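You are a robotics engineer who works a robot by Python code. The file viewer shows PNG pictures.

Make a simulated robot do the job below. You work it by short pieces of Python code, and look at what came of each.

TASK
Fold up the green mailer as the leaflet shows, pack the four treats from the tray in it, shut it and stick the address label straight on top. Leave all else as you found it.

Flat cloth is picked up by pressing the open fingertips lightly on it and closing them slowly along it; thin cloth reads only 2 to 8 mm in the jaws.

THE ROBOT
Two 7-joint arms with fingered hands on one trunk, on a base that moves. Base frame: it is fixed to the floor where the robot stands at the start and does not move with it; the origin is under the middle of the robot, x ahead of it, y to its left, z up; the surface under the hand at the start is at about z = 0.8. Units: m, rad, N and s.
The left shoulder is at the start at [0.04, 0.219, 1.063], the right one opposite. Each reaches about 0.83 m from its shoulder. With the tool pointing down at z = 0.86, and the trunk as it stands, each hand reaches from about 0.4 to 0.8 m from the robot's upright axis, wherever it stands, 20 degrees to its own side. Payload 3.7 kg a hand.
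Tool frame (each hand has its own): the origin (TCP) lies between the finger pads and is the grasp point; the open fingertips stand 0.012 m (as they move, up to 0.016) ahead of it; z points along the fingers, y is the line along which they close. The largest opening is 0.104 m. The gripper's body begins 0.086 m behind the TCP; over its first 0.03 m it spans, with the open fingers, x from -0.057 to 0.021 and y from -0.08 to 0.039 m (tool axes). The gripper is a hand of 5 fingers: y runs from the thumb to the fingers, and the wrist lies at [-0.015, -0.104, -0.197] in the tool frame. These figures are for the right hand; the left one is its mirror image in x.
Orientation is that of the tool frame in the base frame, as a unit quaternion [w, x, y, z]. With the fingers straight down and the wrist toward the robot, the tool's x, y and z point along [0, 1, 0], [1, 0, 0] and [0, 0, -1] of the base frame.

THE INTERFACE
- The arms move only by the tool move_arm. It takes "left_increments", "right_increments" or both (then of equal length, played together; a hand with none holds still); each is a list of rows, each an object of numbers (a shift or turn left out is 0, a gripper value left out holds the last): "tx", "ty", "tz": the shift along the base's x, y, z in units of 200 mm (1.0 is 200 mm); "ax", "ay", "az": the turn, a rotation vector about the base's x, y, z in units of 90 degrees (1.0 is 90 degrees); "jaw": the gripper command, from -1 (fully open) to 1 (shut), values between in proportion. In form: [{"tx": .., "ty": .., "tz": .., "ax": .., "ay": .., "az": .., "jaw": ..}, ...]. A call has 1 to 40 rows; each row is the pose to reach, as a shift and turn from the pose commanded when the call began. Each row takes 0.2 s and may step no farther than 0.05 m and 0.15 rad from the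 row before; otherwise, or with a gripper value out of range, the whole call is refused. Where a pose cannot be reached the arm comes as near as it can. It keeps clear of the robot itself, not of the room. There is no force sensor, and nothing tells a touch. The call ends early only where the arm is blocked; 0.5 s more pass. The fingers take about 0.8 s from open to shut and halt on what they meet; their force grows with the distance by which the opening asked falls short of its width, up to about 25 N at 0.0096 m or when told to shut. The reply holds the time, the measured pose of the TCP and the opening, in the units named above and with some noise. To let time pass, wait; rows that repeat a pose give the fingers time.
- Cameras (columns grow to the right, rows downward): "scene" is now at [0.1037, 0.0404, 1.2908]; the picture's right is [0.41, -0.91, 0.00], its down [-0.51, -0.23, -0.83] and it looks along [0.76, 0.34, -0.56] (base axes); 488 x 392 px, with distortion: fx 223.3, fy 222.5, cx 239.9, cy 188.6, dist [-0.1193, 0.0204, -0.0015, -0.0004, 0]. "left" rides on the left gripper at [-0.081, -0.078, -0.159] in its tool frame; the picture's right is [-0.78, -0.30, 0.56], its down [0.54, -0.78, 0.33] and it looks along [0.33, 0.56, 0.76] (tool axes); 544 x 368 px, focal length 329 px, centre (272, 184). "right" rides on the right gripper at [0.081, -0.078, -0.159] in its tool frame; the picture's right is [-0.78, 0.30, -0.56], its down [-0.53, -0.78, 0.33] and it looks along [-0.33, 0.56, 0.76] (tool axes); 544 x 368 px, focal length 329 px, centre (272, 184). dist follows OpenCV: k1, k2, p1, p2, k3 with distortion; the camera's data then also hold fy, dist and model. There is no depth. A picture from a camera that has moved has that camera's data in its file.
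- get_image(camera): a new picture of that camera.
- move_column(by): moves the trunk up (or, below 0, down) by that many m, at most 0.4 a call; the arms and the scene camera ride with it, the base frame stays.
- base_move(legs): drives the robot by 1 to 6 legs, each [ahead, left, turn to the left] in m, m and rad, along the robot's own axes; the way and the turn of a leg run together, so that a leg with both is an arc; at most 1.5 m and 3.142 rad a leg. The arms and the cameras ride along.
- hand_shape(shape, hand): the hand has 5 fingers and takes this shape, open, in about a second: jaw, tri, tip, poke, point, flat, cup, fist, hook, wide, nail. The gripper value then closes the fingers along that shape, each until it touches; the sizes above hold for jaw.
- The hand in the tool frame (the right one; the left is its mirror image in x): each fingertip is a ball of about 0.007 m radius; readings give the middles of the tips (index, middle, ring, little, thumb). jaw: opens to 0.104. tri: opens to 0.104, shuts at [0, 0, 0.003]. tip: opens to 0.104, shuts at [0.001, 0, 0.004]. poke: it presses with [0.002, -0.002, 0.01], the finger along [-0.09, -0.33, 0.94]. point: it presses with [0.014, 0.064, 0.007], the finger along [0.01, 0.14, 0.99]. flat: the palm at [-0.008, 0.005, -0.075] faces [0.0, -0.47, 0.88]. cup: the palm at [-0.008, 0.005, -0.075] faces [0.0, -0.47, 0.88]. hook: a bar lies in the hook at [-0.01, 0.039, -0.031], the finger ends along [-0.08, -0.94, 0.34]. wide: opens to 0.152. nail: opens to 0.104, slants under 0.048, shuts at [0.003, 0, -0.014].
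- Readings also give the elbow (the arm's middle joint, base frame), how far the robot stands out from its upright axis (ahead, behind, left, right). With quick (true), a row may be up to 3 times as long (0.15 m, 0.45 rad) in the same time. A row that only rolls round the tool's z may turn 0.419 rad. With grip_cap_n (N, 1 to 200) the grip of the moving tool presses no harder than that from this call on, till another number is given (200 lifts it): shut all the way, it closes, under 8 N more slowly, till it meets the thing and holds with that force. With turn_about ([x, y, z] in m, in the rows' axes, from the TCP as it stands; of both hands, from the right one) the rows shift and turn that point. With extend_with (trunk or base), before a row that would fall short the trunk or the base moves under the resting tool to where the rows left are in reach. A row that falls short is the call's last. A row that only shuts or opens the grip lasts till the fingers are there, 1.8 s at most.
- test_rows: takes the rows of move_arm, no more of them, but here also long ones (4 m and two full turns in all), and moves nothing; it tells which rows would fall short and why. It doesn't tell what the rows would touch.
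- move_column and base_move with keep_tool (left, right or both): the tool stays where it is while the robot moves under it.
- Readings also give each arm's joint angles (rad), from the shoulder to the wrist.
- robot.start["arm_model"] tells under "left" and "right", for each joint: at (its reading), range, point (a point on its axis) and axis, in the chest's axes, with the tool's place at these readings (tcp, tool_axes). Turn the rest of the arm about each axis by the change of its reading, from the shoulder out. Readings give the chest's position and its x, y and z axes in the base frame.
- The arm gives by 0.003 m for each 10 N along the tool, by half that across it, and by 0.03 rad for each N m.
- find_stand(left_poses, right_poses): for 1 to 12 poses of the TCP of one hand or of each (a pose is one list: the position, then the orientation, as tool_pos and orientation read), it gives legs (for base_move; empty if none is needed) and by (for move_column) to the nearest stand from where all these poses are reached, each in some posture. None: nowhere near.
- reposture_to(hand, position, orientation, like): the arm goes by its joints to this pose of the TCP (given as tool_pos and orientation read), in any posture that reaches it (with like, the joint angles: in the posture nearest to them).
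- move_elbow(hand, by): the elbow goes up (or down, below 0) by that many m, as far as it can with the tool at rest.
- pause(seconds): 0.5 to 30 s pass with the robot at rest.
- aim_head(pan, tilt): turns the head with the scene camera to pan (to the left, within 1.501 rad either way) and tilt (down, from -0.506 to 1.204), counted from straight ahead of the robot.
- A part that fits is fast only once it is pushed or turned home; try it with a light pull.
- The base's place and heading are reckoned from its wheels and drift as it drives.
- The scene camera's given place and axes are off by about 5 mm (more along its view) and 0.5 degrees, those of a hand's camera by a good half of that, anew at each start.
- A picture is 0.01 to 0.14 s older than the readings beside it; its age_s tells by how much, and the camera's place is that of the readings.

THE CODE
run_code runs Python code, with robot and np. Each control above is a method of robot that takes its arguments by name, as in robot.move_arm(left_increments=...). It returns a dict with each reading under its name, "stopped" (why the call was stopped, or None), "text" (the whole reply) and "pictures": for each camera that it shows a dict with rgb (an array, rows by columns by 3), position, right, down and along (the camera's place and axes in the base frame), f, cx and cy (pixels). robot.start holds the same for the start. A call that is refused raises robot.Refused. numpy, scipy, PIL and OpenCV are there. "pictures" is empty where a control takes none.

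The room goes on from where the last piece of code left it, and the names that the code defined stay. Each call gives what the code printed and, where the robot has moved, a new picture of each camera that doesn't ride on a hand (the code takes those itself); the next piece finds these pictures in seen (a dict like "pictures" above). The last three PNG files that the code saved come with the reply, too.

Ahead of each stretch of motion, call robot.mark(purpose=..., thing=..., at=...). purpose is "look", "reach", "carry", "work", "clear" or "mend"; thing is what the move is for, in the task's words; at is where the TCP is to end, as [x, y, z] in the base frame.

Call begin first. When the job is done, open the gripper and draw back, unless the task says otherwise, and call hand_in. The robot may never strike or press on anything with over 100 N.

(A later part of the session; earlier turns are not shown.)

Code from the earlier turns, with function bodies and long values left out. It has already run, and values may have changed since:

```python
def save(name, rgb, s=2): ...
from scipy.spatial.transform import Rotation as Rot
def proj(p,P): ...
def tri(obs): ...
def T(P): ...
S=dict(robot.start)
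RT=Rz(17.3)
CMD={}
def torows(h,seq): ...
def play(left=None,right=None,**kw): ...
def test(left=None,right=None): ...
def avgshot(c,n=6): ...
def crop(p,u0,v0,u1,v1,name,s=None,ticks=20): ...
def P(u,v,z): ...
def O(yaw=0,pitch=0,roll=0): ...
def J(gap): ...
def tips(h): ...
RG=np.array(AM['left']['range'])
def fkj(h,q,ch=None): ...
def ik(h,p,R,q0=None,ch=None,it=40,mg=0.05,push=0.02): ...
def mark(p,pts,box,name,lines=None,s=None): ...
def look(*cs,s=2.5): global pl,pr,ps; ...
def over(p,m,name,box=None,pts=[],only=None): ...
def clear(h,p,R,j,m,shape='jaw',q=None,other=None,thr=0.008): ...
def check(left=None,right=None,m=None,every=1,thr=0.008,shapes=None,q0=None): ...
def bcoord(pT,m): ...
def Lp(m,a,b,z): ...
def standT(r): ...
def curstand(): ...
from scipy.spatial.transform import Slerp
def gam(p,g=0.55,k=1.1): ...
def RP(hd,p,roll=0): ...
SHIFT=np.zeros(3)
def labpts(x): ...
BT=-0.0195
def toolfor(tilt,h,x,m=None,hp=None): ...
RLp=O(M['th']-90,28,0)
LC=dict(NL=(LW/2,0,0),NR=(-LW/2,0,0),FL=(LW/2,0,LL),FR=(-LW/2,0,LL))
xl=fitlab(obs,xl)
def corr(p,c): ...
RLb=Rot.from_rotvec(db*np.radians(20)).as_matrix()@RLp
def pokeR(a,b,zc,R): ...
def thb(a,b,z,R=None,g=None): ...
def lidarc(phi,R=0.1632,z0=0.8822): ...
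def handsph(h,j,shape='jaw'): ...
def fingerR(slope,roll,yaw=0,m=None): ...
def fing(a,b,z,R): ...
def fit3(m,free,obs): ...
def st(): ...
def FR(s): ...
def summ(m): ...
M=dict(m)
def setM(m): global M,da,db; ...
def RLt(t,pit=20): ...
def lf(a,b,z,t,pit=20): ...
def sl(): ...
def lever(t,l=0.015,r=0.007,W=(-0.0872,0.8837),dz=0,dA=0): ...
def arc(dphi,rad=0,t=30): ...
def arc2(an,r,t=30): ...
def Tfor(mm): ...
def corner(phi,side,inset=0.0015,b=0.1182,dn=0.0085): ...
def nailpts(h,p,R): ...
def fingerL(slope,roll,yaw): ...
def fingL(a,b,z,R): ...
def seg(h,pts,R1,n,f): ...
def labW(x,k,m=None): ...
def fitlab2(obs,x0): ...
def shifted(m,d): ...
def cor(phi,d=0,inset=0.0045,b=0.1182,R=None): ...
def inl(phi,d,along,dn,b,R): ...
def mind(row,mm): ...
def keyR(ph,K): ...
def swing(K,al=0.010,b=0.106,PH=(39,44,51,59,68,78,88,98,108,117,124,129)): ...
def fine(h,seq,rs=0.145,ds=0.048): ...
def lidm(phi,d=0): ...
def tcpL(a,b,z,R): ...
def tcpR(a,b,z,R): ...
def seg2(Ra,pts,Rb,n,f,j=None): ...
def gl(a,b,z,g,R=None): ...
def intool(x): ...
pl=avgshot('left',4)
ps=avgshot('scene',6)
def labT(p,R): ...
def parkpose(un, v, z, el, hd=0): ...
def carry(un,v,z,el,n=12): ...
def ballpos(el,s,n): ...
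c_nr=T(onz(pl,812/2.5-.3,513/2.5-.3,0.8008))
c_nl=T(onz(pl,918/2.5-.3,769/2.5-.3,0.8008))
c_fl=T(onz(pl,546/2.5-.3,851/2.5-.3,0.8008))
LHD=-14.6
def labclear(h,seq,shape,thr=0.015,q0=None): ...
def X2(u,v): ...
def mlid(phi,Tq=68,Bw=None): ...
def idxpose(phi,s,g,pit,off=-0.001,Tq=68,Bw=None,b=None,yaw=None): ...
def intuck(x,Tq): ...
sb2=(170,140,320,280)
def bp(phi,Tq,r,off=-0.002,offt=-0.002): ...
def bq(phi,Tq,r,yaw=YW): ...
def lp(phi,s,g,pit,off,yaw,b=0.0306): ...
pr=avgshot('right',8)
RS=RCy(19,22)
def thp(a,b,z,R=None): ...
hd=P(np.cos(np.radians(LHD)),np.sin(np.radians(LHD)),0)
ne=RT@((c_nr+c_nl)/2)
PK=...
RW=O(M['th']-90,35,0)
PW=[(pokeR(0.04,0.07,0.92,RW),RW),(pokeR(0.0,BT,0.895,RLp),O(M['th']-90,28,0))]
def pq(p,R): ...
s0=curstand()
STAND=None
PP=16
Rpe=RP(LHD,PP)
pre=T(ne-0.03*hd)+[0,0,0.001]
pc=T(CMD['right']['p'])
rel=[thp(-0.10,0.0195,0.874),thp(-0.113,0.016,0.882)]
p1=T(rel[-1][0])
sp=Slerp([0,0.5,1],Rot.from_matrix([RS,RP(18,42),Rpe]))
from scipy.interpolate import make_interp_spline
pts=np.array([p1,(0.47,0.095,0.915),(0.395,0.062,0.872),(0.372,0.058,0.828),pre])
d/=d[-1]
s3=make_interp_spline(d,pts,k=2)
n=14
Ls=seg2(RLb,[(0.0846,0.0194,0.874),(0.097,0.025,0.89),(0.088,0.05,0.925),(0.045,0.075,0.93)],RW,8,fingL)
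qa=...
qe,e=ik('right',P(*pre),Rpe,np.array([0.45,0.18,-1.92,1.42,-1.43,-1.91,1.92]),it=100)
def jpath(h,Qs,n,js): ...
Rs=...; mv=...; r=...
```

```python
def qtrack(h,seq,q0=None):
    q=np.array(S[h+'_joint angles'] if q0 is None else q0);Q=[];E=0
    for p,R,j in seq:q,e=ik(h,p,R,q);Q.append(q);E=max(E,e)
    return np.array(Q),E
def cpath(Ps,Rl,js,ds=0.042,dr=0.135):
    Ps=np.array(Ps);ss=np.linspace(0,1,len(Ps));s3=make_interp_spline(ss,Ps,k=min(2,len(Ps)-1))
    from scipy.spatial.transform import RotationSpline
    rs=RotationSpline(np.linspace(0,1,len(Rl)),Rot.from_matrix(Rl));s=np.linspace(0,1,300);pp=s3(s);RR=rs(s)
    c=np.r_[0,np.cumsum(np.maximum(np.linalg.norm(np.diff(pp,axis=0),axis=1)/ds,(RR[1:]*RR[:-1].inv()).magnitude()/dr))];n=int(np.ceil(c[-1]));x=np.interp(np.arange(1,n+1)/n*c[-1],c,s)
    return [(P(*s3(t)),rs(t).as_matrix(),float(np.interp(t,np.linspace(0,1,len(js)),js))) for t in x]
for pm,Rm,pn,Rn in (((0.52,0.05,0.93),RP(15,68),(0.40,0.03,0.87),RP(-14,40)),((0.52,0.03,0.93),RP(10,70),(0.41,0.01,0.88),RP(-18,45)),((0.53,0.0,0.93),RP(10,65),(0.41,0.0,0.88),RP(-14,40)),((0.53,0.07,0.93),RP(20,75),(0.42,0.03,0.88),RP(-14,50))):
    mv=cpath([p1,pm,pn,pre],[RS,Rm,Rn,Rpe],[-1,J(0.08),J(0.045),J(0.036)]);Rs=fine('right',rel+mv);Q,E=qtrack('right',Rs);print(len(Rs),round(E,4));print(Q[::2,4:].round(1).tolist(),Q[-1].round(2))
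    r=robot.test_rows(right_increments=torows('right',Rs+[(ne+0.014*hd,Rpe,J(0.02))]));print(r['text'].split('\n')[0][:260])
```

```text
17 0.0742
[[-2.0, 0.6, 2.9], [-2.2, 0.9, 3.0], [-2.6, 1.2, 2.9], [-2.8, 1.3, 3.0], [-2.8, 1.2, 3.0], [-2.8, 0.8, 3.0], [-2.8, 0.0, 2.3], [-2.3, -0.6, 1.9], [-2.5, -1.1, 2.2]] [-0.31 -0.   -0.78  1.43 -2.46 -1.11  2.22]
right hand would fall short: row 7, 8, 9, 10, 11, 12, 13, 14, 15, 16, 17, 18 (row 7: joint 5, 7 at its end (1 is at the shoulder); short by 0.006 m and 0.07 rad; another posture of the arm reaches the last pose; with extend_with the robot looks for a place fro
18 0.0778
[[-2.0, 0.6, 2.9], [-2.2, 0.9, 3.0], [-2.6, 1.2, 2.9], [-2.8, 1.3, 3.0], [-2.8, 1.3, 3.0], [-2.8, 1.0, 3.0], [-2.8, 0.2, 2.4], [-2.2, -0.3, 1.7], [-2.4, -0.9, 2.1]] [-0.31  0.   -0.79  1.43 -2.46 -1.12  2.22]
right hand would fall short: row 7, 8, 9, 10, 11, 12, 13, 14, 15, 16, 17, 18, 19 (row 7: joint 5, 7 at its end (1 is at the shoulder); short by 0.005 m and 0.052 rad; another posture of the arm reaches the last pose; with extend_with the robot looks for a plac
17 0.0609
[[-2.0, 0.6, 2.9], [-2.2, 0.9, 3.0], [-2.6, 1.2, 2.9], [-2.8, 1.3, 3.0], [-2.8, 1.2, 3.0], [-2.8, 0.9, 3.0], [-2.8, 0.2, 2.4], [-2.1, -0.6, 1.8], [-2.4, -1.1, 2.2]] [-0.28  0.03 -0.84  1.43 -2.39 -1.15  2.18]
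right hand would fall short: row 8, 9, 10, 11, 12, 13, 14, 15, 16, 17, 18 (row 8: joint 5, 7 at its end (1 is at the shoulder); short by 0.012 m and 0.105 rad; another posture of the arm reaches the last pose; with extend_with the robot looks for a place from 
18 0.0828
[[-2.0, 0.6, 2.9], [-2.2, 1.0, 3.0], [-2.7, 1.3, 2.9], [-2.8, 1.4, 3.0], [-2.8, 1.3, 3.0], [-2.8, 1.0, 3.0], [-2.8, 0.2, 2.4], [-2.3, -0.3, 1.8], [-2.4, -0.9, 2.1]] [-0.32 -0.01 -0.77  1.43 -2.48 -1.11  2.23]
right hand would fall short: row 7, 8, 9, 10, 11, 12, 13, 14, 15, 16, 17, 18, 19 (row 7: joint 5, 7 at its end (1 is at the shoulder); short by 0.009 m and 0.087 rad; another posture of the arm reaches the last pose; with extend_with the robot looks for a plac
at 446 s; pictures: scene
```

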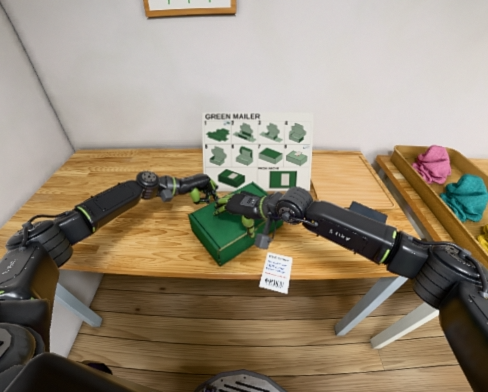

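```python
def tr(Rs):
    r=robot.test_rows(right_increments=torows('right',Rs));return r['text'].split('\n')[0][:200]
endp=[(ne+0.014*hd,Rpe,J(0.02))]
mv=jpath('right',[qa,qe],0,[J(0.104),J(0.08),J(0.04),J(0.036)]);mv[-1]=(P(*pre),Rpe,J(0.036));Rs=fine('right',rel+mv)
print(len(Rs),[(np.round(T(x[0]),2).tolist(),int(np.degrees(np.arctan2(*T(x[1][:,0])[[1,0]]))-90),int(np.degrees(np.arcsin(-x[1][2,2])))) for x in Rs[1::2]]);print(tr(Rs+endp))
for pm,Rm,pn,Rn in (((0.51,0.13,0.95),RP(62,45),(0.42,0.08,0.90),RP(25,25)),((0.51,0.13,0.96),RP(68,42),(0.42,0.09,0.90),RP(30,20)),((0.52,0.13,0.97),RP(62,35),(0.42,0.09,0.91),RP(25,18)),((0.52,0.13,0.97),RP(72,50),(0.43,0.10,0.92),RP(40,25))):
    mv=cpath([p1,pm,pn,(0.378,0.06,0.83),pre],[RS,Rm,Rn,RP(-5,17),Rpe],[-1,J(0.08),J(0.045),J(0.036),J(0.036)]);Rs=fine('right',rel+mv);Q,E=qtrack('right',Rs);print(len(Rs),round(E,4));print(Q[::2,4:].round(1).tolist(),Q[-1].round(2));print(tr(Rs+endp))
```

```text
17 [([0.55, 0.14, 0.9], 61, 70), ([0.53, 0.19, 0.89], 62, 56), ([0.52, 0.22, 0.89], 59, 41), ([0.51, 0.23, 0.89], 50, 28), ([0.5, 0.21, 0.88], 37, 19), ([0.48, 0.17, 0.86], 23, 14), ([0.45, 0.13, 0.84], 8, 13), ([0.41, 0.08, 0.81], -7, 14)]
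every row is in reach
17 0.0001
[[-2.0, 0.6, 2.9], [-1.9, 0.6, 2.8], [-1.5, 0.5, 2.5], [-1.5, 0.2, 2.4], [-2.1, 0.1, 2.6], [-2.3, -0.1, 2.4], [-2.4, -0.4, 2.3], [-2.4, -0.8, 2.3], [-2.5, -1.1, 2.2]] [-0.31 -0.   -0.79  1.43 -2.46 -1.12  2.22]
every row is in reach
18 0.0001
[[-2.0, 0.6, 2.9], [-1.8, 0.6, 2.8], [-1.4, 0.6, 2.3], [-1.2, 0.5, 2.0], [-1.2, 0.3, 1.7], [-1.1, 0.4, 1.3], [-1.0, 0.5, 0.8], [-0.8, 0.7, 0.4], [-0.3, 0.8, -0.2]] [-0.52 -0.35 -0.31  1.43 -0.05  0.98 -0.44]
every row is in reach
18 0.0001
[[-2.0, 0.6, 2.9], [-1.9, 0.6, 2.8], [-1.5, 0.5, 2.4], [-1.2, 0.5, 2.0], [-1.2, 0.3, 1.7], [-1.1, 0.3, 1.3], [-1.0, 0.5, 0.8], [-0.8, 0.7, 0.4], [-0.2, 0.8, -0.2]] [-0.52 -0.35 -0.31  1.43 -0.05  0.98 -0.44]
every row is in reach
19 0.0001
[[-2.0, 0.6, 2.9], [-1.7, 0.7, 2.7], [-1.3, 0.7, 2.3], [-1.2, 0.5, 2.1], [-1.3, 0.3, 1.9], [-1.2, 0.2, 1.6], [-1.1, 0.4, 1.1], [-0.9, 0.6, 0.6], [-0.5, 0.7, 0.1], [-0.0, 1.0, -0.4]] [-0.52 -0.35 -0.31  1.43 -0.05  0.98 -0.44]
every row is in reach
at 446 s; pictures: scene
```

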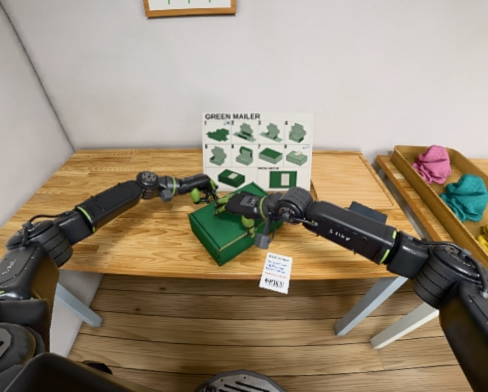

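```python
def camof(h,p,R):
    s=-1 if h=='left' else 1;c=dict(pl if h=='left' else pr)
    c['position']=p+R@np.array([s*0.081,-0.078,-0.159]);c['right']=R@np.array([-0.78,s*0.30,-s*0.56]);c['down']=R@np.array([-s*0.535,-0.78,0.33]);c['along']=R@np.array([-s*0.33,0.56,0.76]);return c
KP=[Lp(M,-0.057,BT+0.038,0.887),Lp(M,-0.057,BT-0.038,0.887),Lp(M,0.057,BT+0.038,0.887),Lp(M,0.057,BT-0.038,0.887),Lp(M,-0.06,BT,0.895)]
for a,b,z,yw,pt in ((0.065,0.075,0.915,-90,28),(0.07,0.06,0.91,-90,40),(0.08,0.06,0.91,-80,40),(0.085,0.05,0.91,-90,45),(0.085,0.05,0.91,-100,42)):
    R=O(M['th']+yw,pt,0);p=pokeR(a,b,z,R);c=camof('left',p,R);q,e=ik('left',p,R,it=100);print((a,b,z,yw,pt),bcoord(T(c['position']),M).round(3),proj(c,np.array(KP)).round(0).tolist(),q.round(2),clear('left',p,R,-1,M,'poke',q,thr=0.012))
mv=cpath([p1,(0.51,0.13,0.96),(0.42,0.09,0.90),(0.376,0.06,0.83),pre],[RS,RP(66,40),RP(28,20),RP(-5,17),Rpe],[-1,J(0.08),J(0.045),J(0.036),J(0.036)]);Rs=fine('right',rel+mv)
check(right=Rs,m=M,thr=0.02);labclear('right',Rs,'jaw',thr=0.025);print(tr(Rs+endp))
```

```text
(0.065, 0.075, 0.915, -90, 28) [-0.013  0.219  1.021] [[457.0, 119.0], [414.0, 86.0], [312.0, 210.0], [304.0, 163.0], [432.0, 90.0]] [ 1.12  1.22 -1.47  1.76  1.78 -0.17 -0.46] 
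(0.07, 0.06, 0.91, -90, 40) [-0.008  0.223  0.984] [[484.0, 131.0], [440.0, 109.0], [323.0, 227.0], [322.0, 185.0], [458.0, 106.0]] [ 0.53  1.09 -0.8   1.68  2.35 -0.2  -1.26] 
(0.08, 0.06, 0.91, -80, 40) [-0.025  0.207  0.984] [[536.0, 125.0], [491.0, 90.0], [344.0, 218.0], [351.0, 169.0], [510.0, 91.0]] [ 0.81  1.18 -1.23  1.78  2.23  0.15 -0.98] 
(0.085, 0.05, 0.91, -90, 45) [0.007 0.219 0.97 ] [[525.0, 124.0], [471.0, 109.0], [345.0, 228.0], [343.0, 190.0], [492.0, 102.0]] [ 0.42  0.98 -0.62  1.58  2.47 -0.3  -1.48] 
(0.085, 0.05, 0.91, -100, 42) [0.037 0.227 0.978] [[488.0, 121.0], [432.0, 115.0], [336.0, 226.0], [321.0, 194.0], [453.0, 106.0]] [ 0.58  0.98 -0.72  1.43  2.49 -0.56 -1.49] 
r 0 [0.556 0.152 0.894]  [ 1.13  0.24 -1.38  1.47 -1.97  0.64  2.95] F:th 9,th_ 11 | L:ix 14,th_ 15,th 15,mi 16 | T:th 12,th_ 14
r 1 [0.548 0.141 0.902]  [ 1.11  0.28 -1.33  1.53 -1.99  0.68  2.95] 
r 14 [0.391 0.072 0.862]  [-0.6  -0.34 -0.21  1.81 -0.79  0.69  0.38] 
r 15 [0.382 0.065 0.844]  [-0.62 -0.35 -0.24  1.72 -0.54  0.74  0.08] 
r 16 [0.374 0.058 0.824]  [-0.61 -0.33 -0.29  1.61 -0.25  0.83 -0.22] 
r 17 [0.379 0.056 0.802]  [-0.52 -0.35 -0.31  1.43 -0.05  0.98 -0.44] 
  label right 17 ix 24
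every row is in reach
at 446 s; pictures: scene
```

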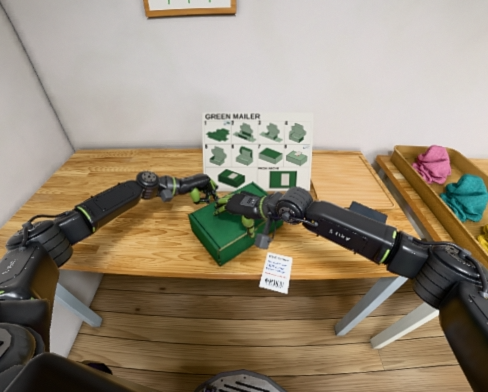

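```python
RW=O(M['th']-90,40,0)
Ls=fine('left',seg2(RLb,[(0.0846,0.0194,0.874),(0.096,0.024,0.886),(0.09,0.043,0.909),(0.07,0.062,0.914)],RW,7,fingL))
check(left=Ls,m=M,thr=0.008);r=test(left=Ls,right=Rs)
if 'every row' in r['text']:
    robot.mark(purpose='reach',thing='address label',at=list(map(float,ne+0.014*hd)))
    play(left=Ls,right=Rs)
    look('scene','right','left')
```

```text
l 0 [0.678 0.23  0.881]   B:ix 4,ix_ 5 | L:ix_ 5,ix 5
l 6 [0.634 0.247 0.916]  [ 0.52  1.1  -0.79  1.69  2.32 -0.2  -1.22] 
every row is in reach
left fingertips at the last pose, as now bent (base frame): [[0.533, 0.422, 0.914], [0.509, 0.45, 0.949], [0.51, 0.468, 0.954], [0.514, 0.48, 0.958], [0.504, 0.434, 0.945]]
right fingertips at the last pose, as now bent (base frame): [[0.363, 0.172, 0.857], [0.365, 0.155, 0.857], [0.362, 0.139, 0.859], [0.344, 0.122, 0.861], [0.328, 0.166, 0.74]]
left T [0.6333 0.2476 0.9152] err mm [-1.   0.7 -1.2] rot [-0.1  0.1 -0.3] gap 0.0 q [ 0.53  1.1  -0.81  1.69  2.34 -0.21 -1.24] elb [0.28 0.58 1.05]
    index [0.6309 0.2463 0.9128] thumb [0.6111 0.266  0.9444] tool [-0.0026, -0.002, 0.0015] [-0.0053, -0.0029, -0.0406]
right T [0.3772 0.0546 0.8013] err mm [-1.6 -1.5 -0.5] rot [ 0.1 -0.2 -0.1] gap 0.0373 q [-0.03  0.18 -1.23  1.42  1.15  1.41 -1.14] elb [ 0.01 -0.13  0.86]
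    index [0.3893 0.0576 0.8239] thumb [0.373  0.0564 0.775 ] tool [0.0061, 0.0247, 0.0044] [0.0006, -0.0265, 0.0028]
at 453 s; pictures: scene, scene.png, right.png, left.png
```

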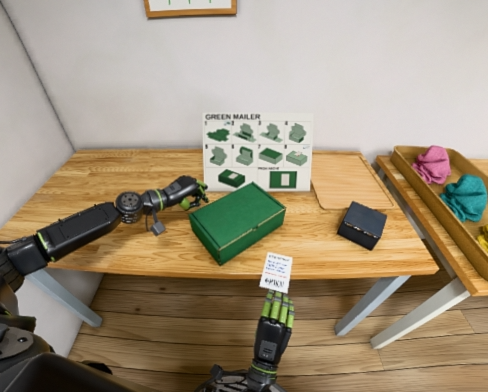

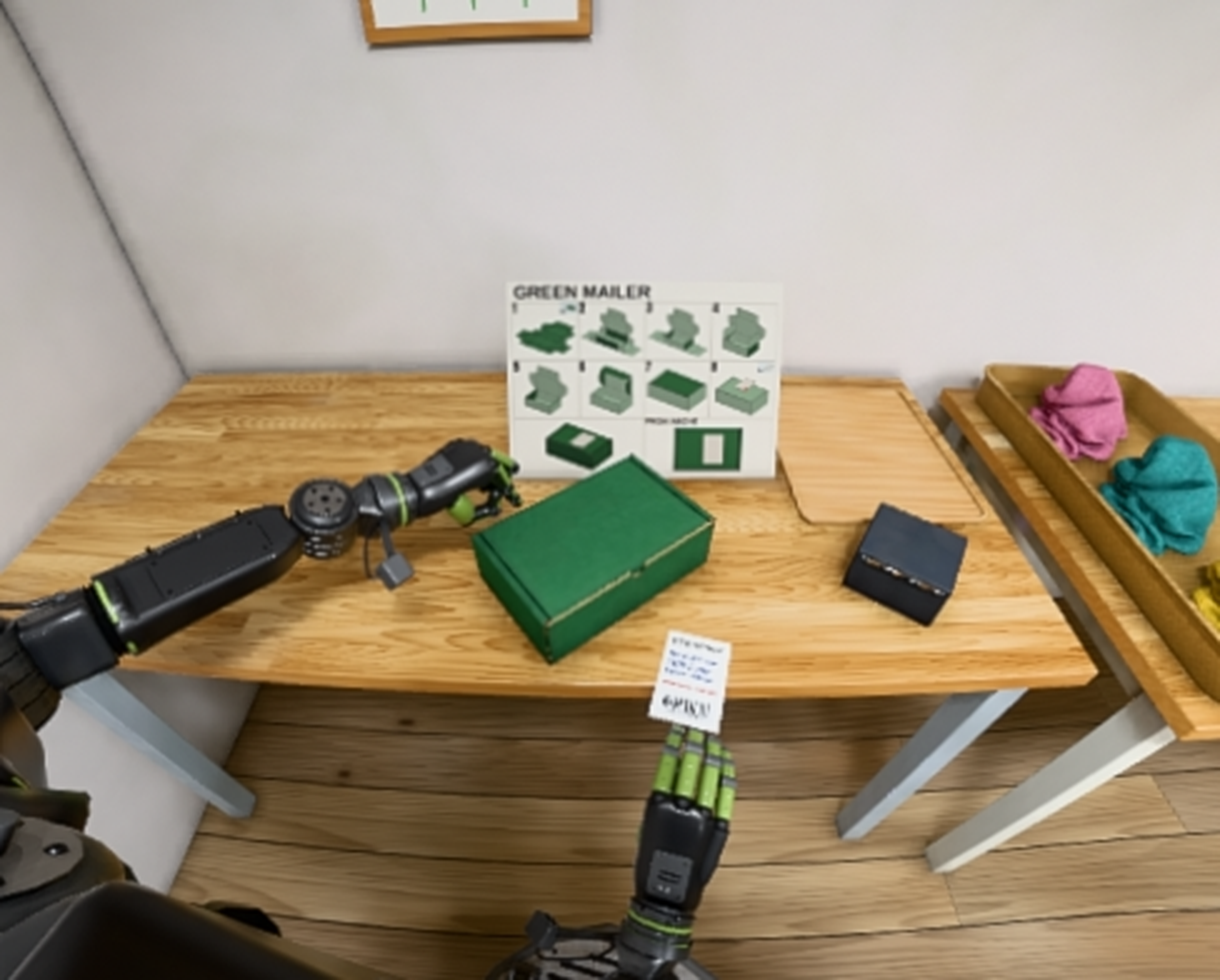

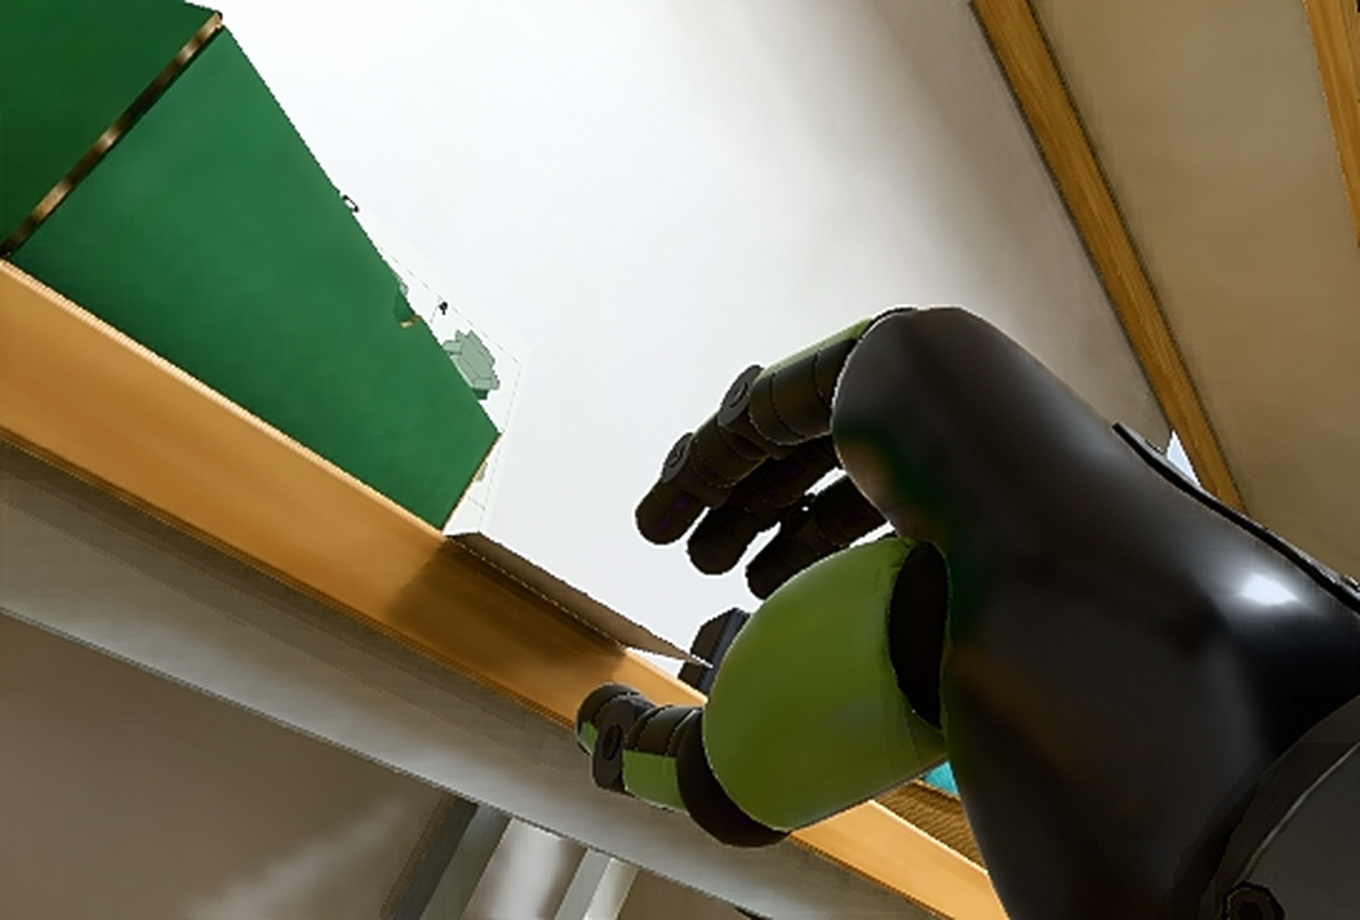

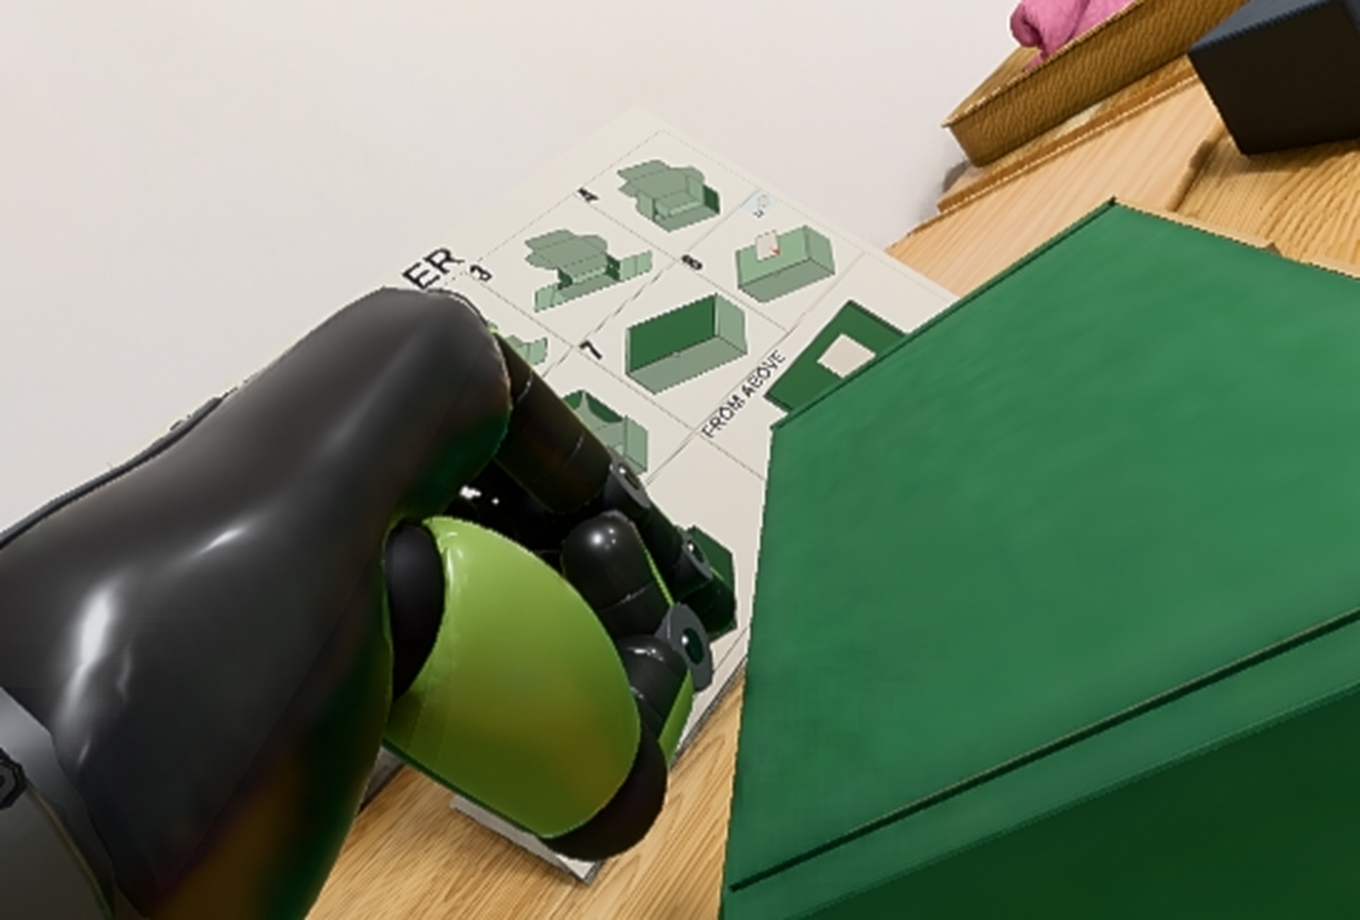

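```python
LQ=[c_nl,c_nr,c_nr+c_fl-c_nl,c_fl,c_nl]
mark(gam(pr,0.6,1),[c_nl,c_nr],(160,170,320,310),'a',[LQ])
mark(ps,[c_nl,c_nr]+list(tips('right')[:4]),(245,240,310,320),'b',[LQ])
pl=avgshot('left',8);over(gam(pl,0.7,1),M,'c',only=['L','F','Rl','Rr'])
Xp,e=tri([(pr,*X2(478,532)),(ps,*X2(648,716))]);print(T(Xp).round(4),e,c_nl)
```

```text
[0.417  0.0867 0.8   ] [array([-0.8, -0.6]), array([0.2, 0.1])] [0.4175 0.085  0.8008]
at 453 s; pictures: a.png, b.png, c.png
```

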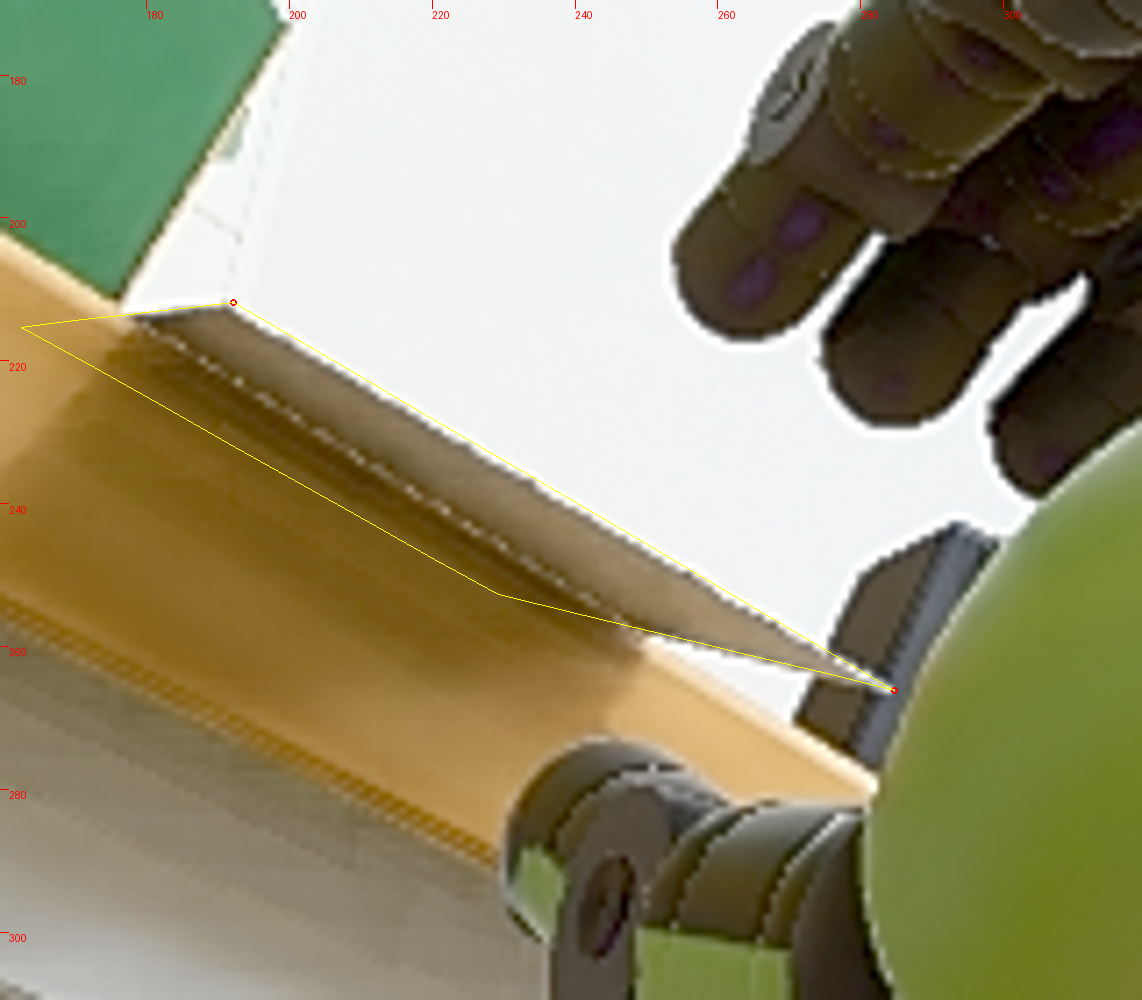

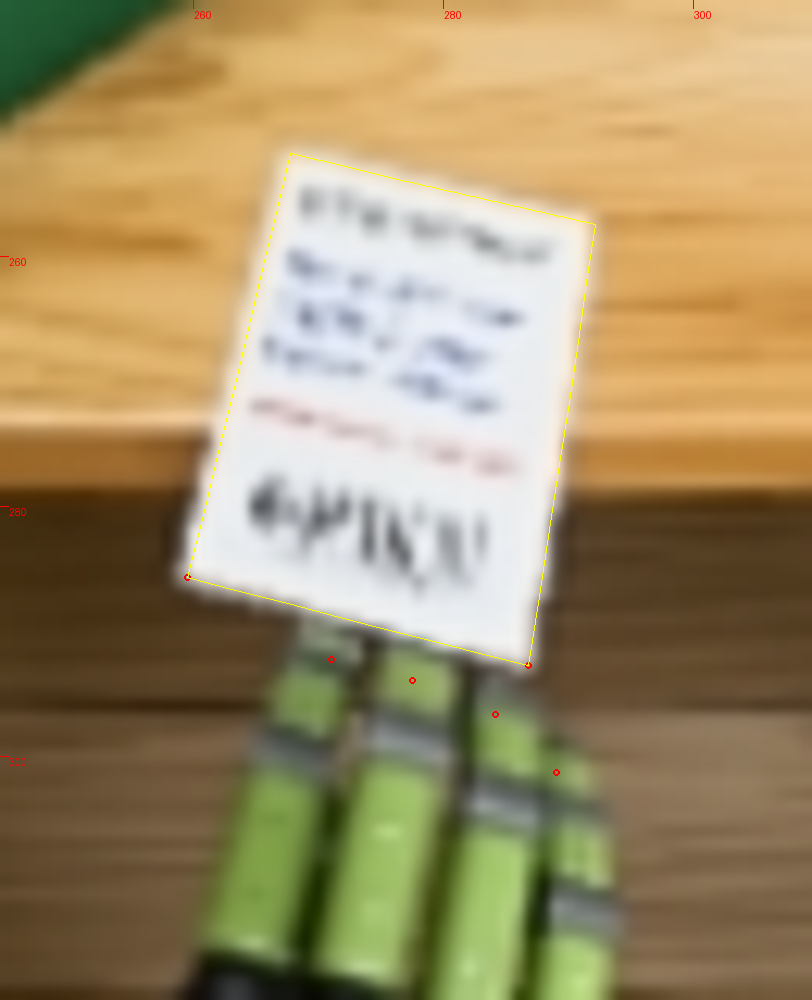

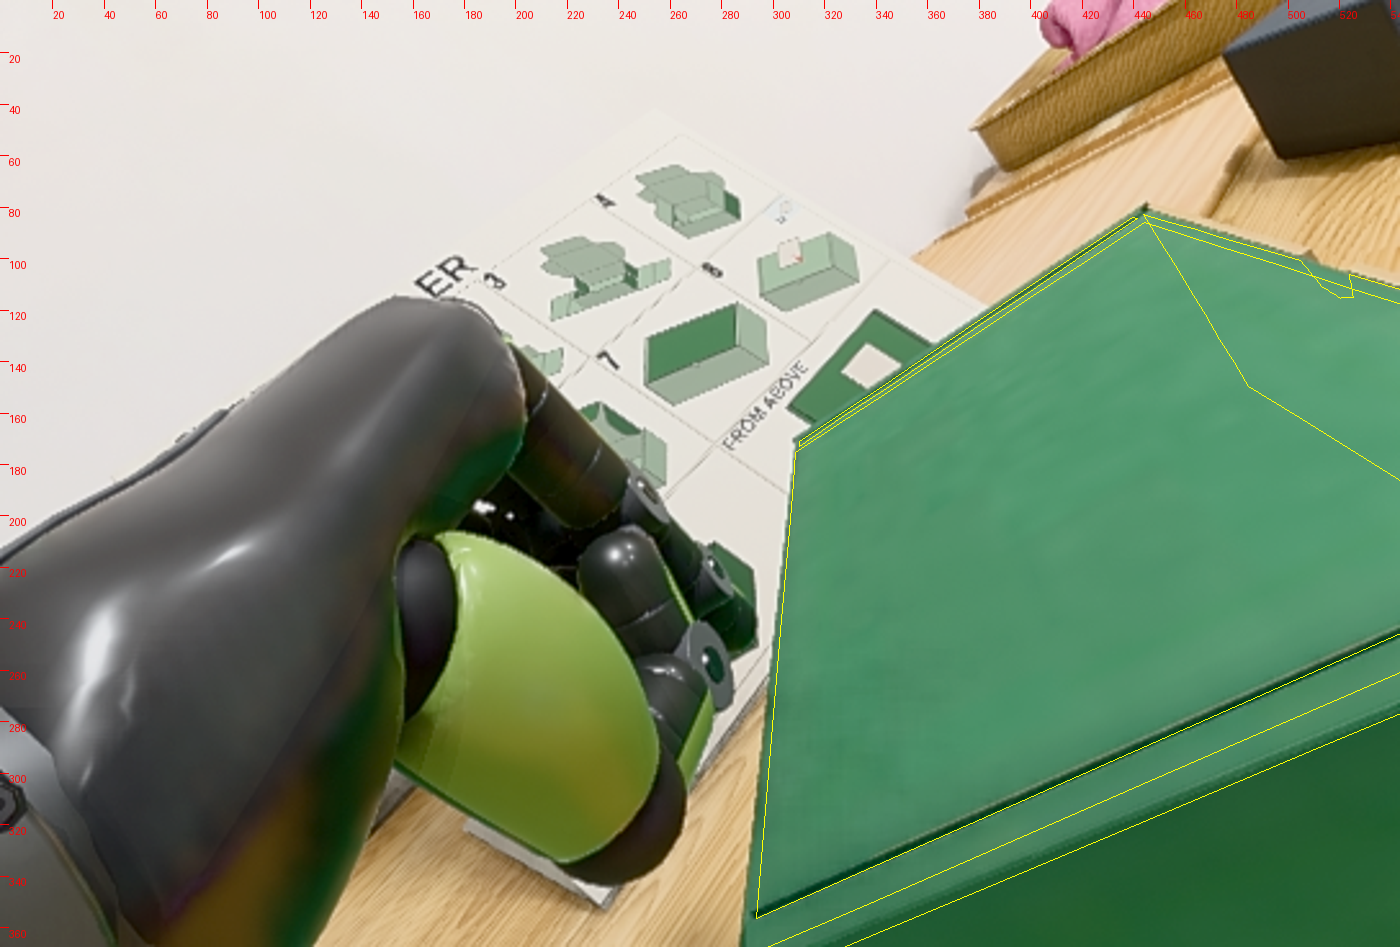

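```python
lf=np.cross([0,0,1],hd);G0=ne+0.0135*hd+0.001*lf;G0[2]=0.802
Rs=[(G0-0.026*hd,Rpe,J(0.033)),(G0-0.010*hd,Rpe,J(0.028)),(G0,Rpe,J(0.02)),(G0,Rpe,J(0.010)),(G0,Rpe,1.0)]
robot.mark(purpose='reach',thing='address label',at=list(map(float,G0)))
play(right=Rs,grip_cap_n=8);print(S['right_fingertips'])
look('right','scene');crop(gam(pr,0.6,1),130,170,330,320,'right');mark(ps,[c_nl,c_nr],(245,240,310,320),'scene',[LQ])
```

```text
right T [0.4199 0.0468 0.8006] err mm [-1.2  0.7 -1.4] rot [ 0.  -0.4 -0.2] gap 0.0014 q [ 0.05  0.16 -1.19  1.37  1.2   1.36 -1.12] elb [ 0.04 -0.13  0.87]
    index [0.4262 0.0502 0.8052] thumb [0.4202 0.0473 0.7929] tool [0.0049, 0.0058, 0.0038] [0.0005, -0.0074, 0.0022]
[[0.0049, 0.0058, 0.0038], [-0.0107, 0.0061, 0.0034], [-0.0282, 0.0031, 0.0011], [-0.0438, 0.0037, -0.0118], [0.0005, -0.0074, 0.0022]]
at 456 s; pictures: scene, right.png, scene.png
```

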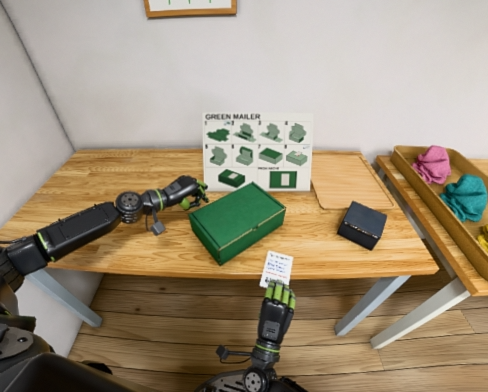

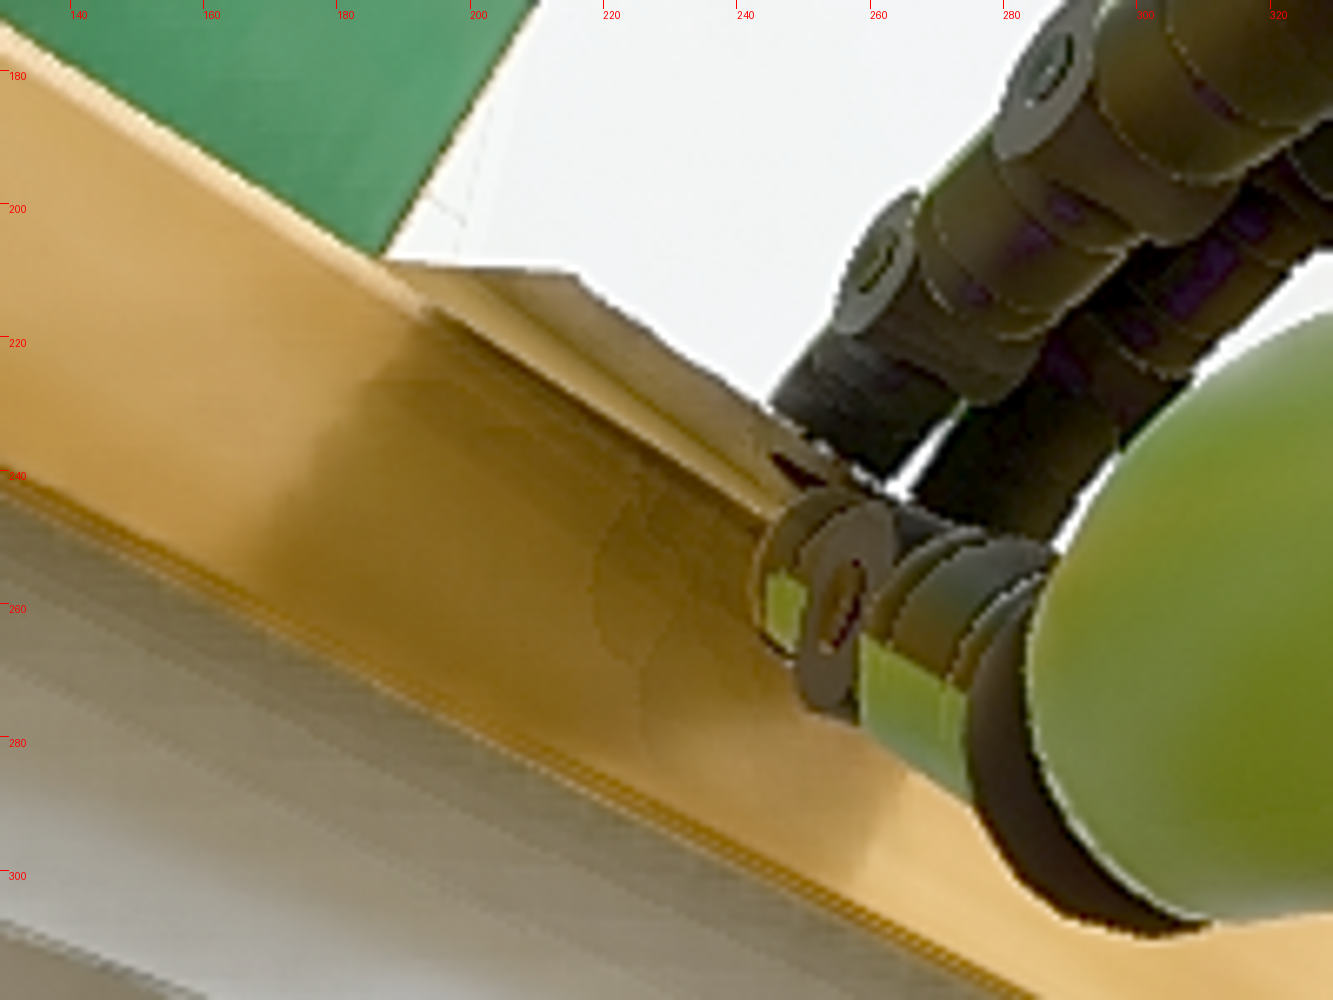

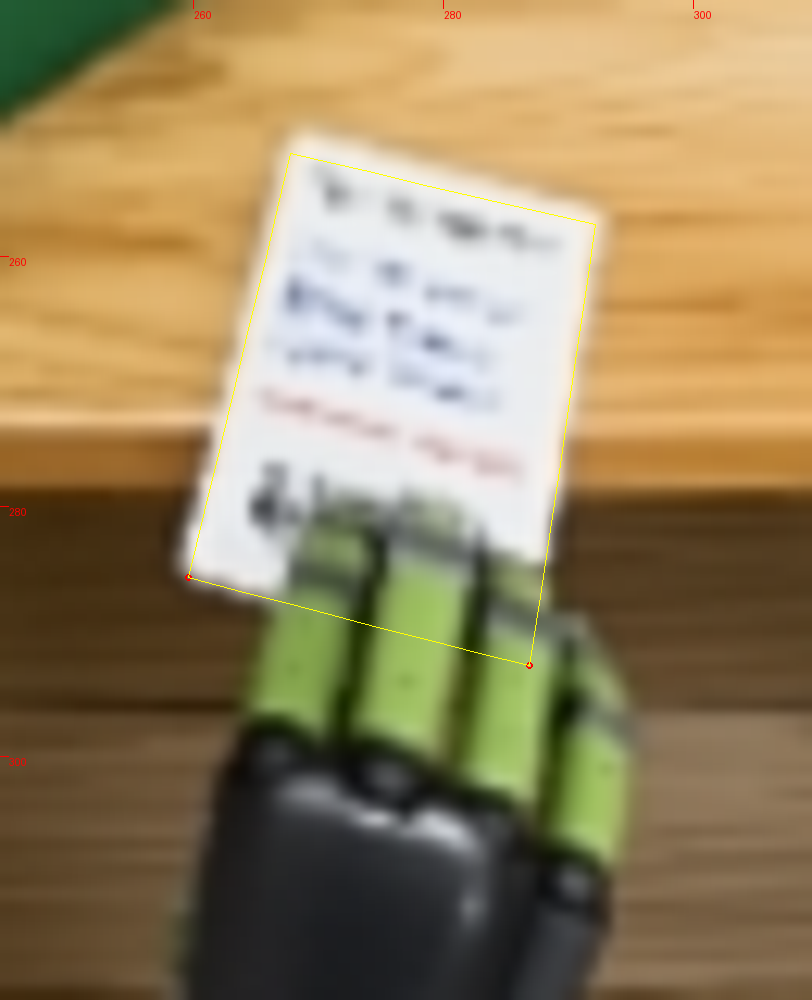

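```python
ZL=0.8868;xg=np.array([-0.001,0.001,-0.0135,np.radians(1),0,np.radians(3.5)])
pH,RH=toolfor(22,0.02,xg);g0=T(G0);print(T(pH))
Rs=[(G0+[0,0,0.012],Rpe,1.0)]+cpath([g0+[0,0,0.012],g0+[0.004,0,0.085],(0.49,0.055,0.965),T(pH)],[Rpe,RP(-8,15),RP(18,17),RH],[1,1],ds=0.036,dr=0.11)
def labw(p,R,x):Rr,t=labpts(x);return np.array([T(p+R@(Rr@np.array(LC[k])+t)) for k in LC])
for p,R,j in Rs:W=np.array([bcoord(w,M) for w in labw(p,R,xg)]);print(T(p).round(3),W[2].round(3),W[3].round(3))
check(right=Rs,m=M,thr=0.025);print(tr(Rs))
```

```text
[0.6036 0.1137 0.9436]
[0.421 0.046 0.814] [-0.133 -0.01   0.788] [-0.196 -0.053  0.783]
[0.415 0.046 0.847] [-0.136 -0.004  0.822] [-0.197 -0.049  0.817]
[0.422 0.046 0.88 ] [-0.127 -0.003  0.855] [-0.186 -0.052  0.851]
[0.435 0.046 0.907] [-0.113 -0.001  0.882] [-0.166 -0.055  0.877]
[0.448 0.047 0.928] [-0.099  0.001  0.903] [-0.146 -0.058  0.898]
[0.462 0.048 0.946] [-0.085  0.003  0.92 ] [-0.126 -0.061  0.915]
[0.478 0.051 0.959] [-0.069  0.006  0.932] [-0.104 -0.062  0.927]
[0.498 0.058 0.968] [-0.051  0.009  0.939] [-0.078 -0.062  0.935]
[0.521 0.068 0.971] [-0.027  0.011  0.94 ] [-0.048 -0.062  0.937]
[0.549 0.082 0.967] [0.001 0.014 0.934] [-0.012 -0.061  0.932]
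[0.577 0.098 0.957] [0.03  0.016 0.922] [ 0.024 -0.06   0.921]
[0.604 0.114 0.944] [0.057 0.019 0.907] [ 0.057 -0.057  0.907]
r 11 [0.604 0.114 0.944]  [ 0.92  0.35 -1.45  1.35  1.12  0.52 -0.19] 
every row is in reach
at 456 s; pictures: scene
```

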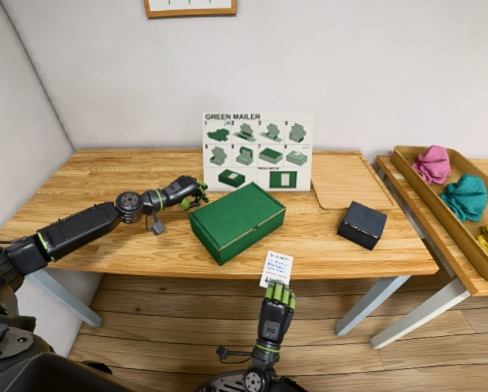

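```python
Rs[0]=(G0+[0,0,0.014],RP(LHD,14),1.0);Rs[1]=(G0+P(0.001,0,0.046),RP(LHD+2,14),1.0);Rs[2]=(Rs[2][0]+P(0.003,0,0.002),Rs[2][1],1.0)
Rs=fine('right',Rs)
robot.mark(purpose='carry',thing='address label',at=list(map(float,pH)))
play(right=Rs);print(S['right_fingertips'])
pl=avgshot('left',10);pr=avgshot('right',10);ps=avgshot('scene',8)
save('left',pl['rgb'],2.5);save('right',gam(pr,0.7,1)['rgb'],2.5);crop(ps,*sb2,'scene')
```

```text
right T [0.6036 0.1127 0.9412] err mm [ 0.  -1.  -2.4] rot [ 0.2  0.  -0. ] gap 0.0 q [ 0.91  0.35 -1.46  1.35  1.11  0.53 -0.18] elb [ 0.24 -0.24  1.  ]
    index [0.6035 0.1219 0.9439] thumb [0.604  0.1126 0.935 ] tool [0.0068, 0.005, 0.0045] [0.0, -0.0057, 0.0024]
[[0.0068, 0.005, 0.0045], [-0.0109, 0.0047, 0.0032], [-0.0268, 0.0013, 0.0002], [-0.0421, 0.0025, -0.0124], [0.0, -0.0057, 0.0024]]
at 459 s; pictures: scene, left.png, right.png, scene.png
```

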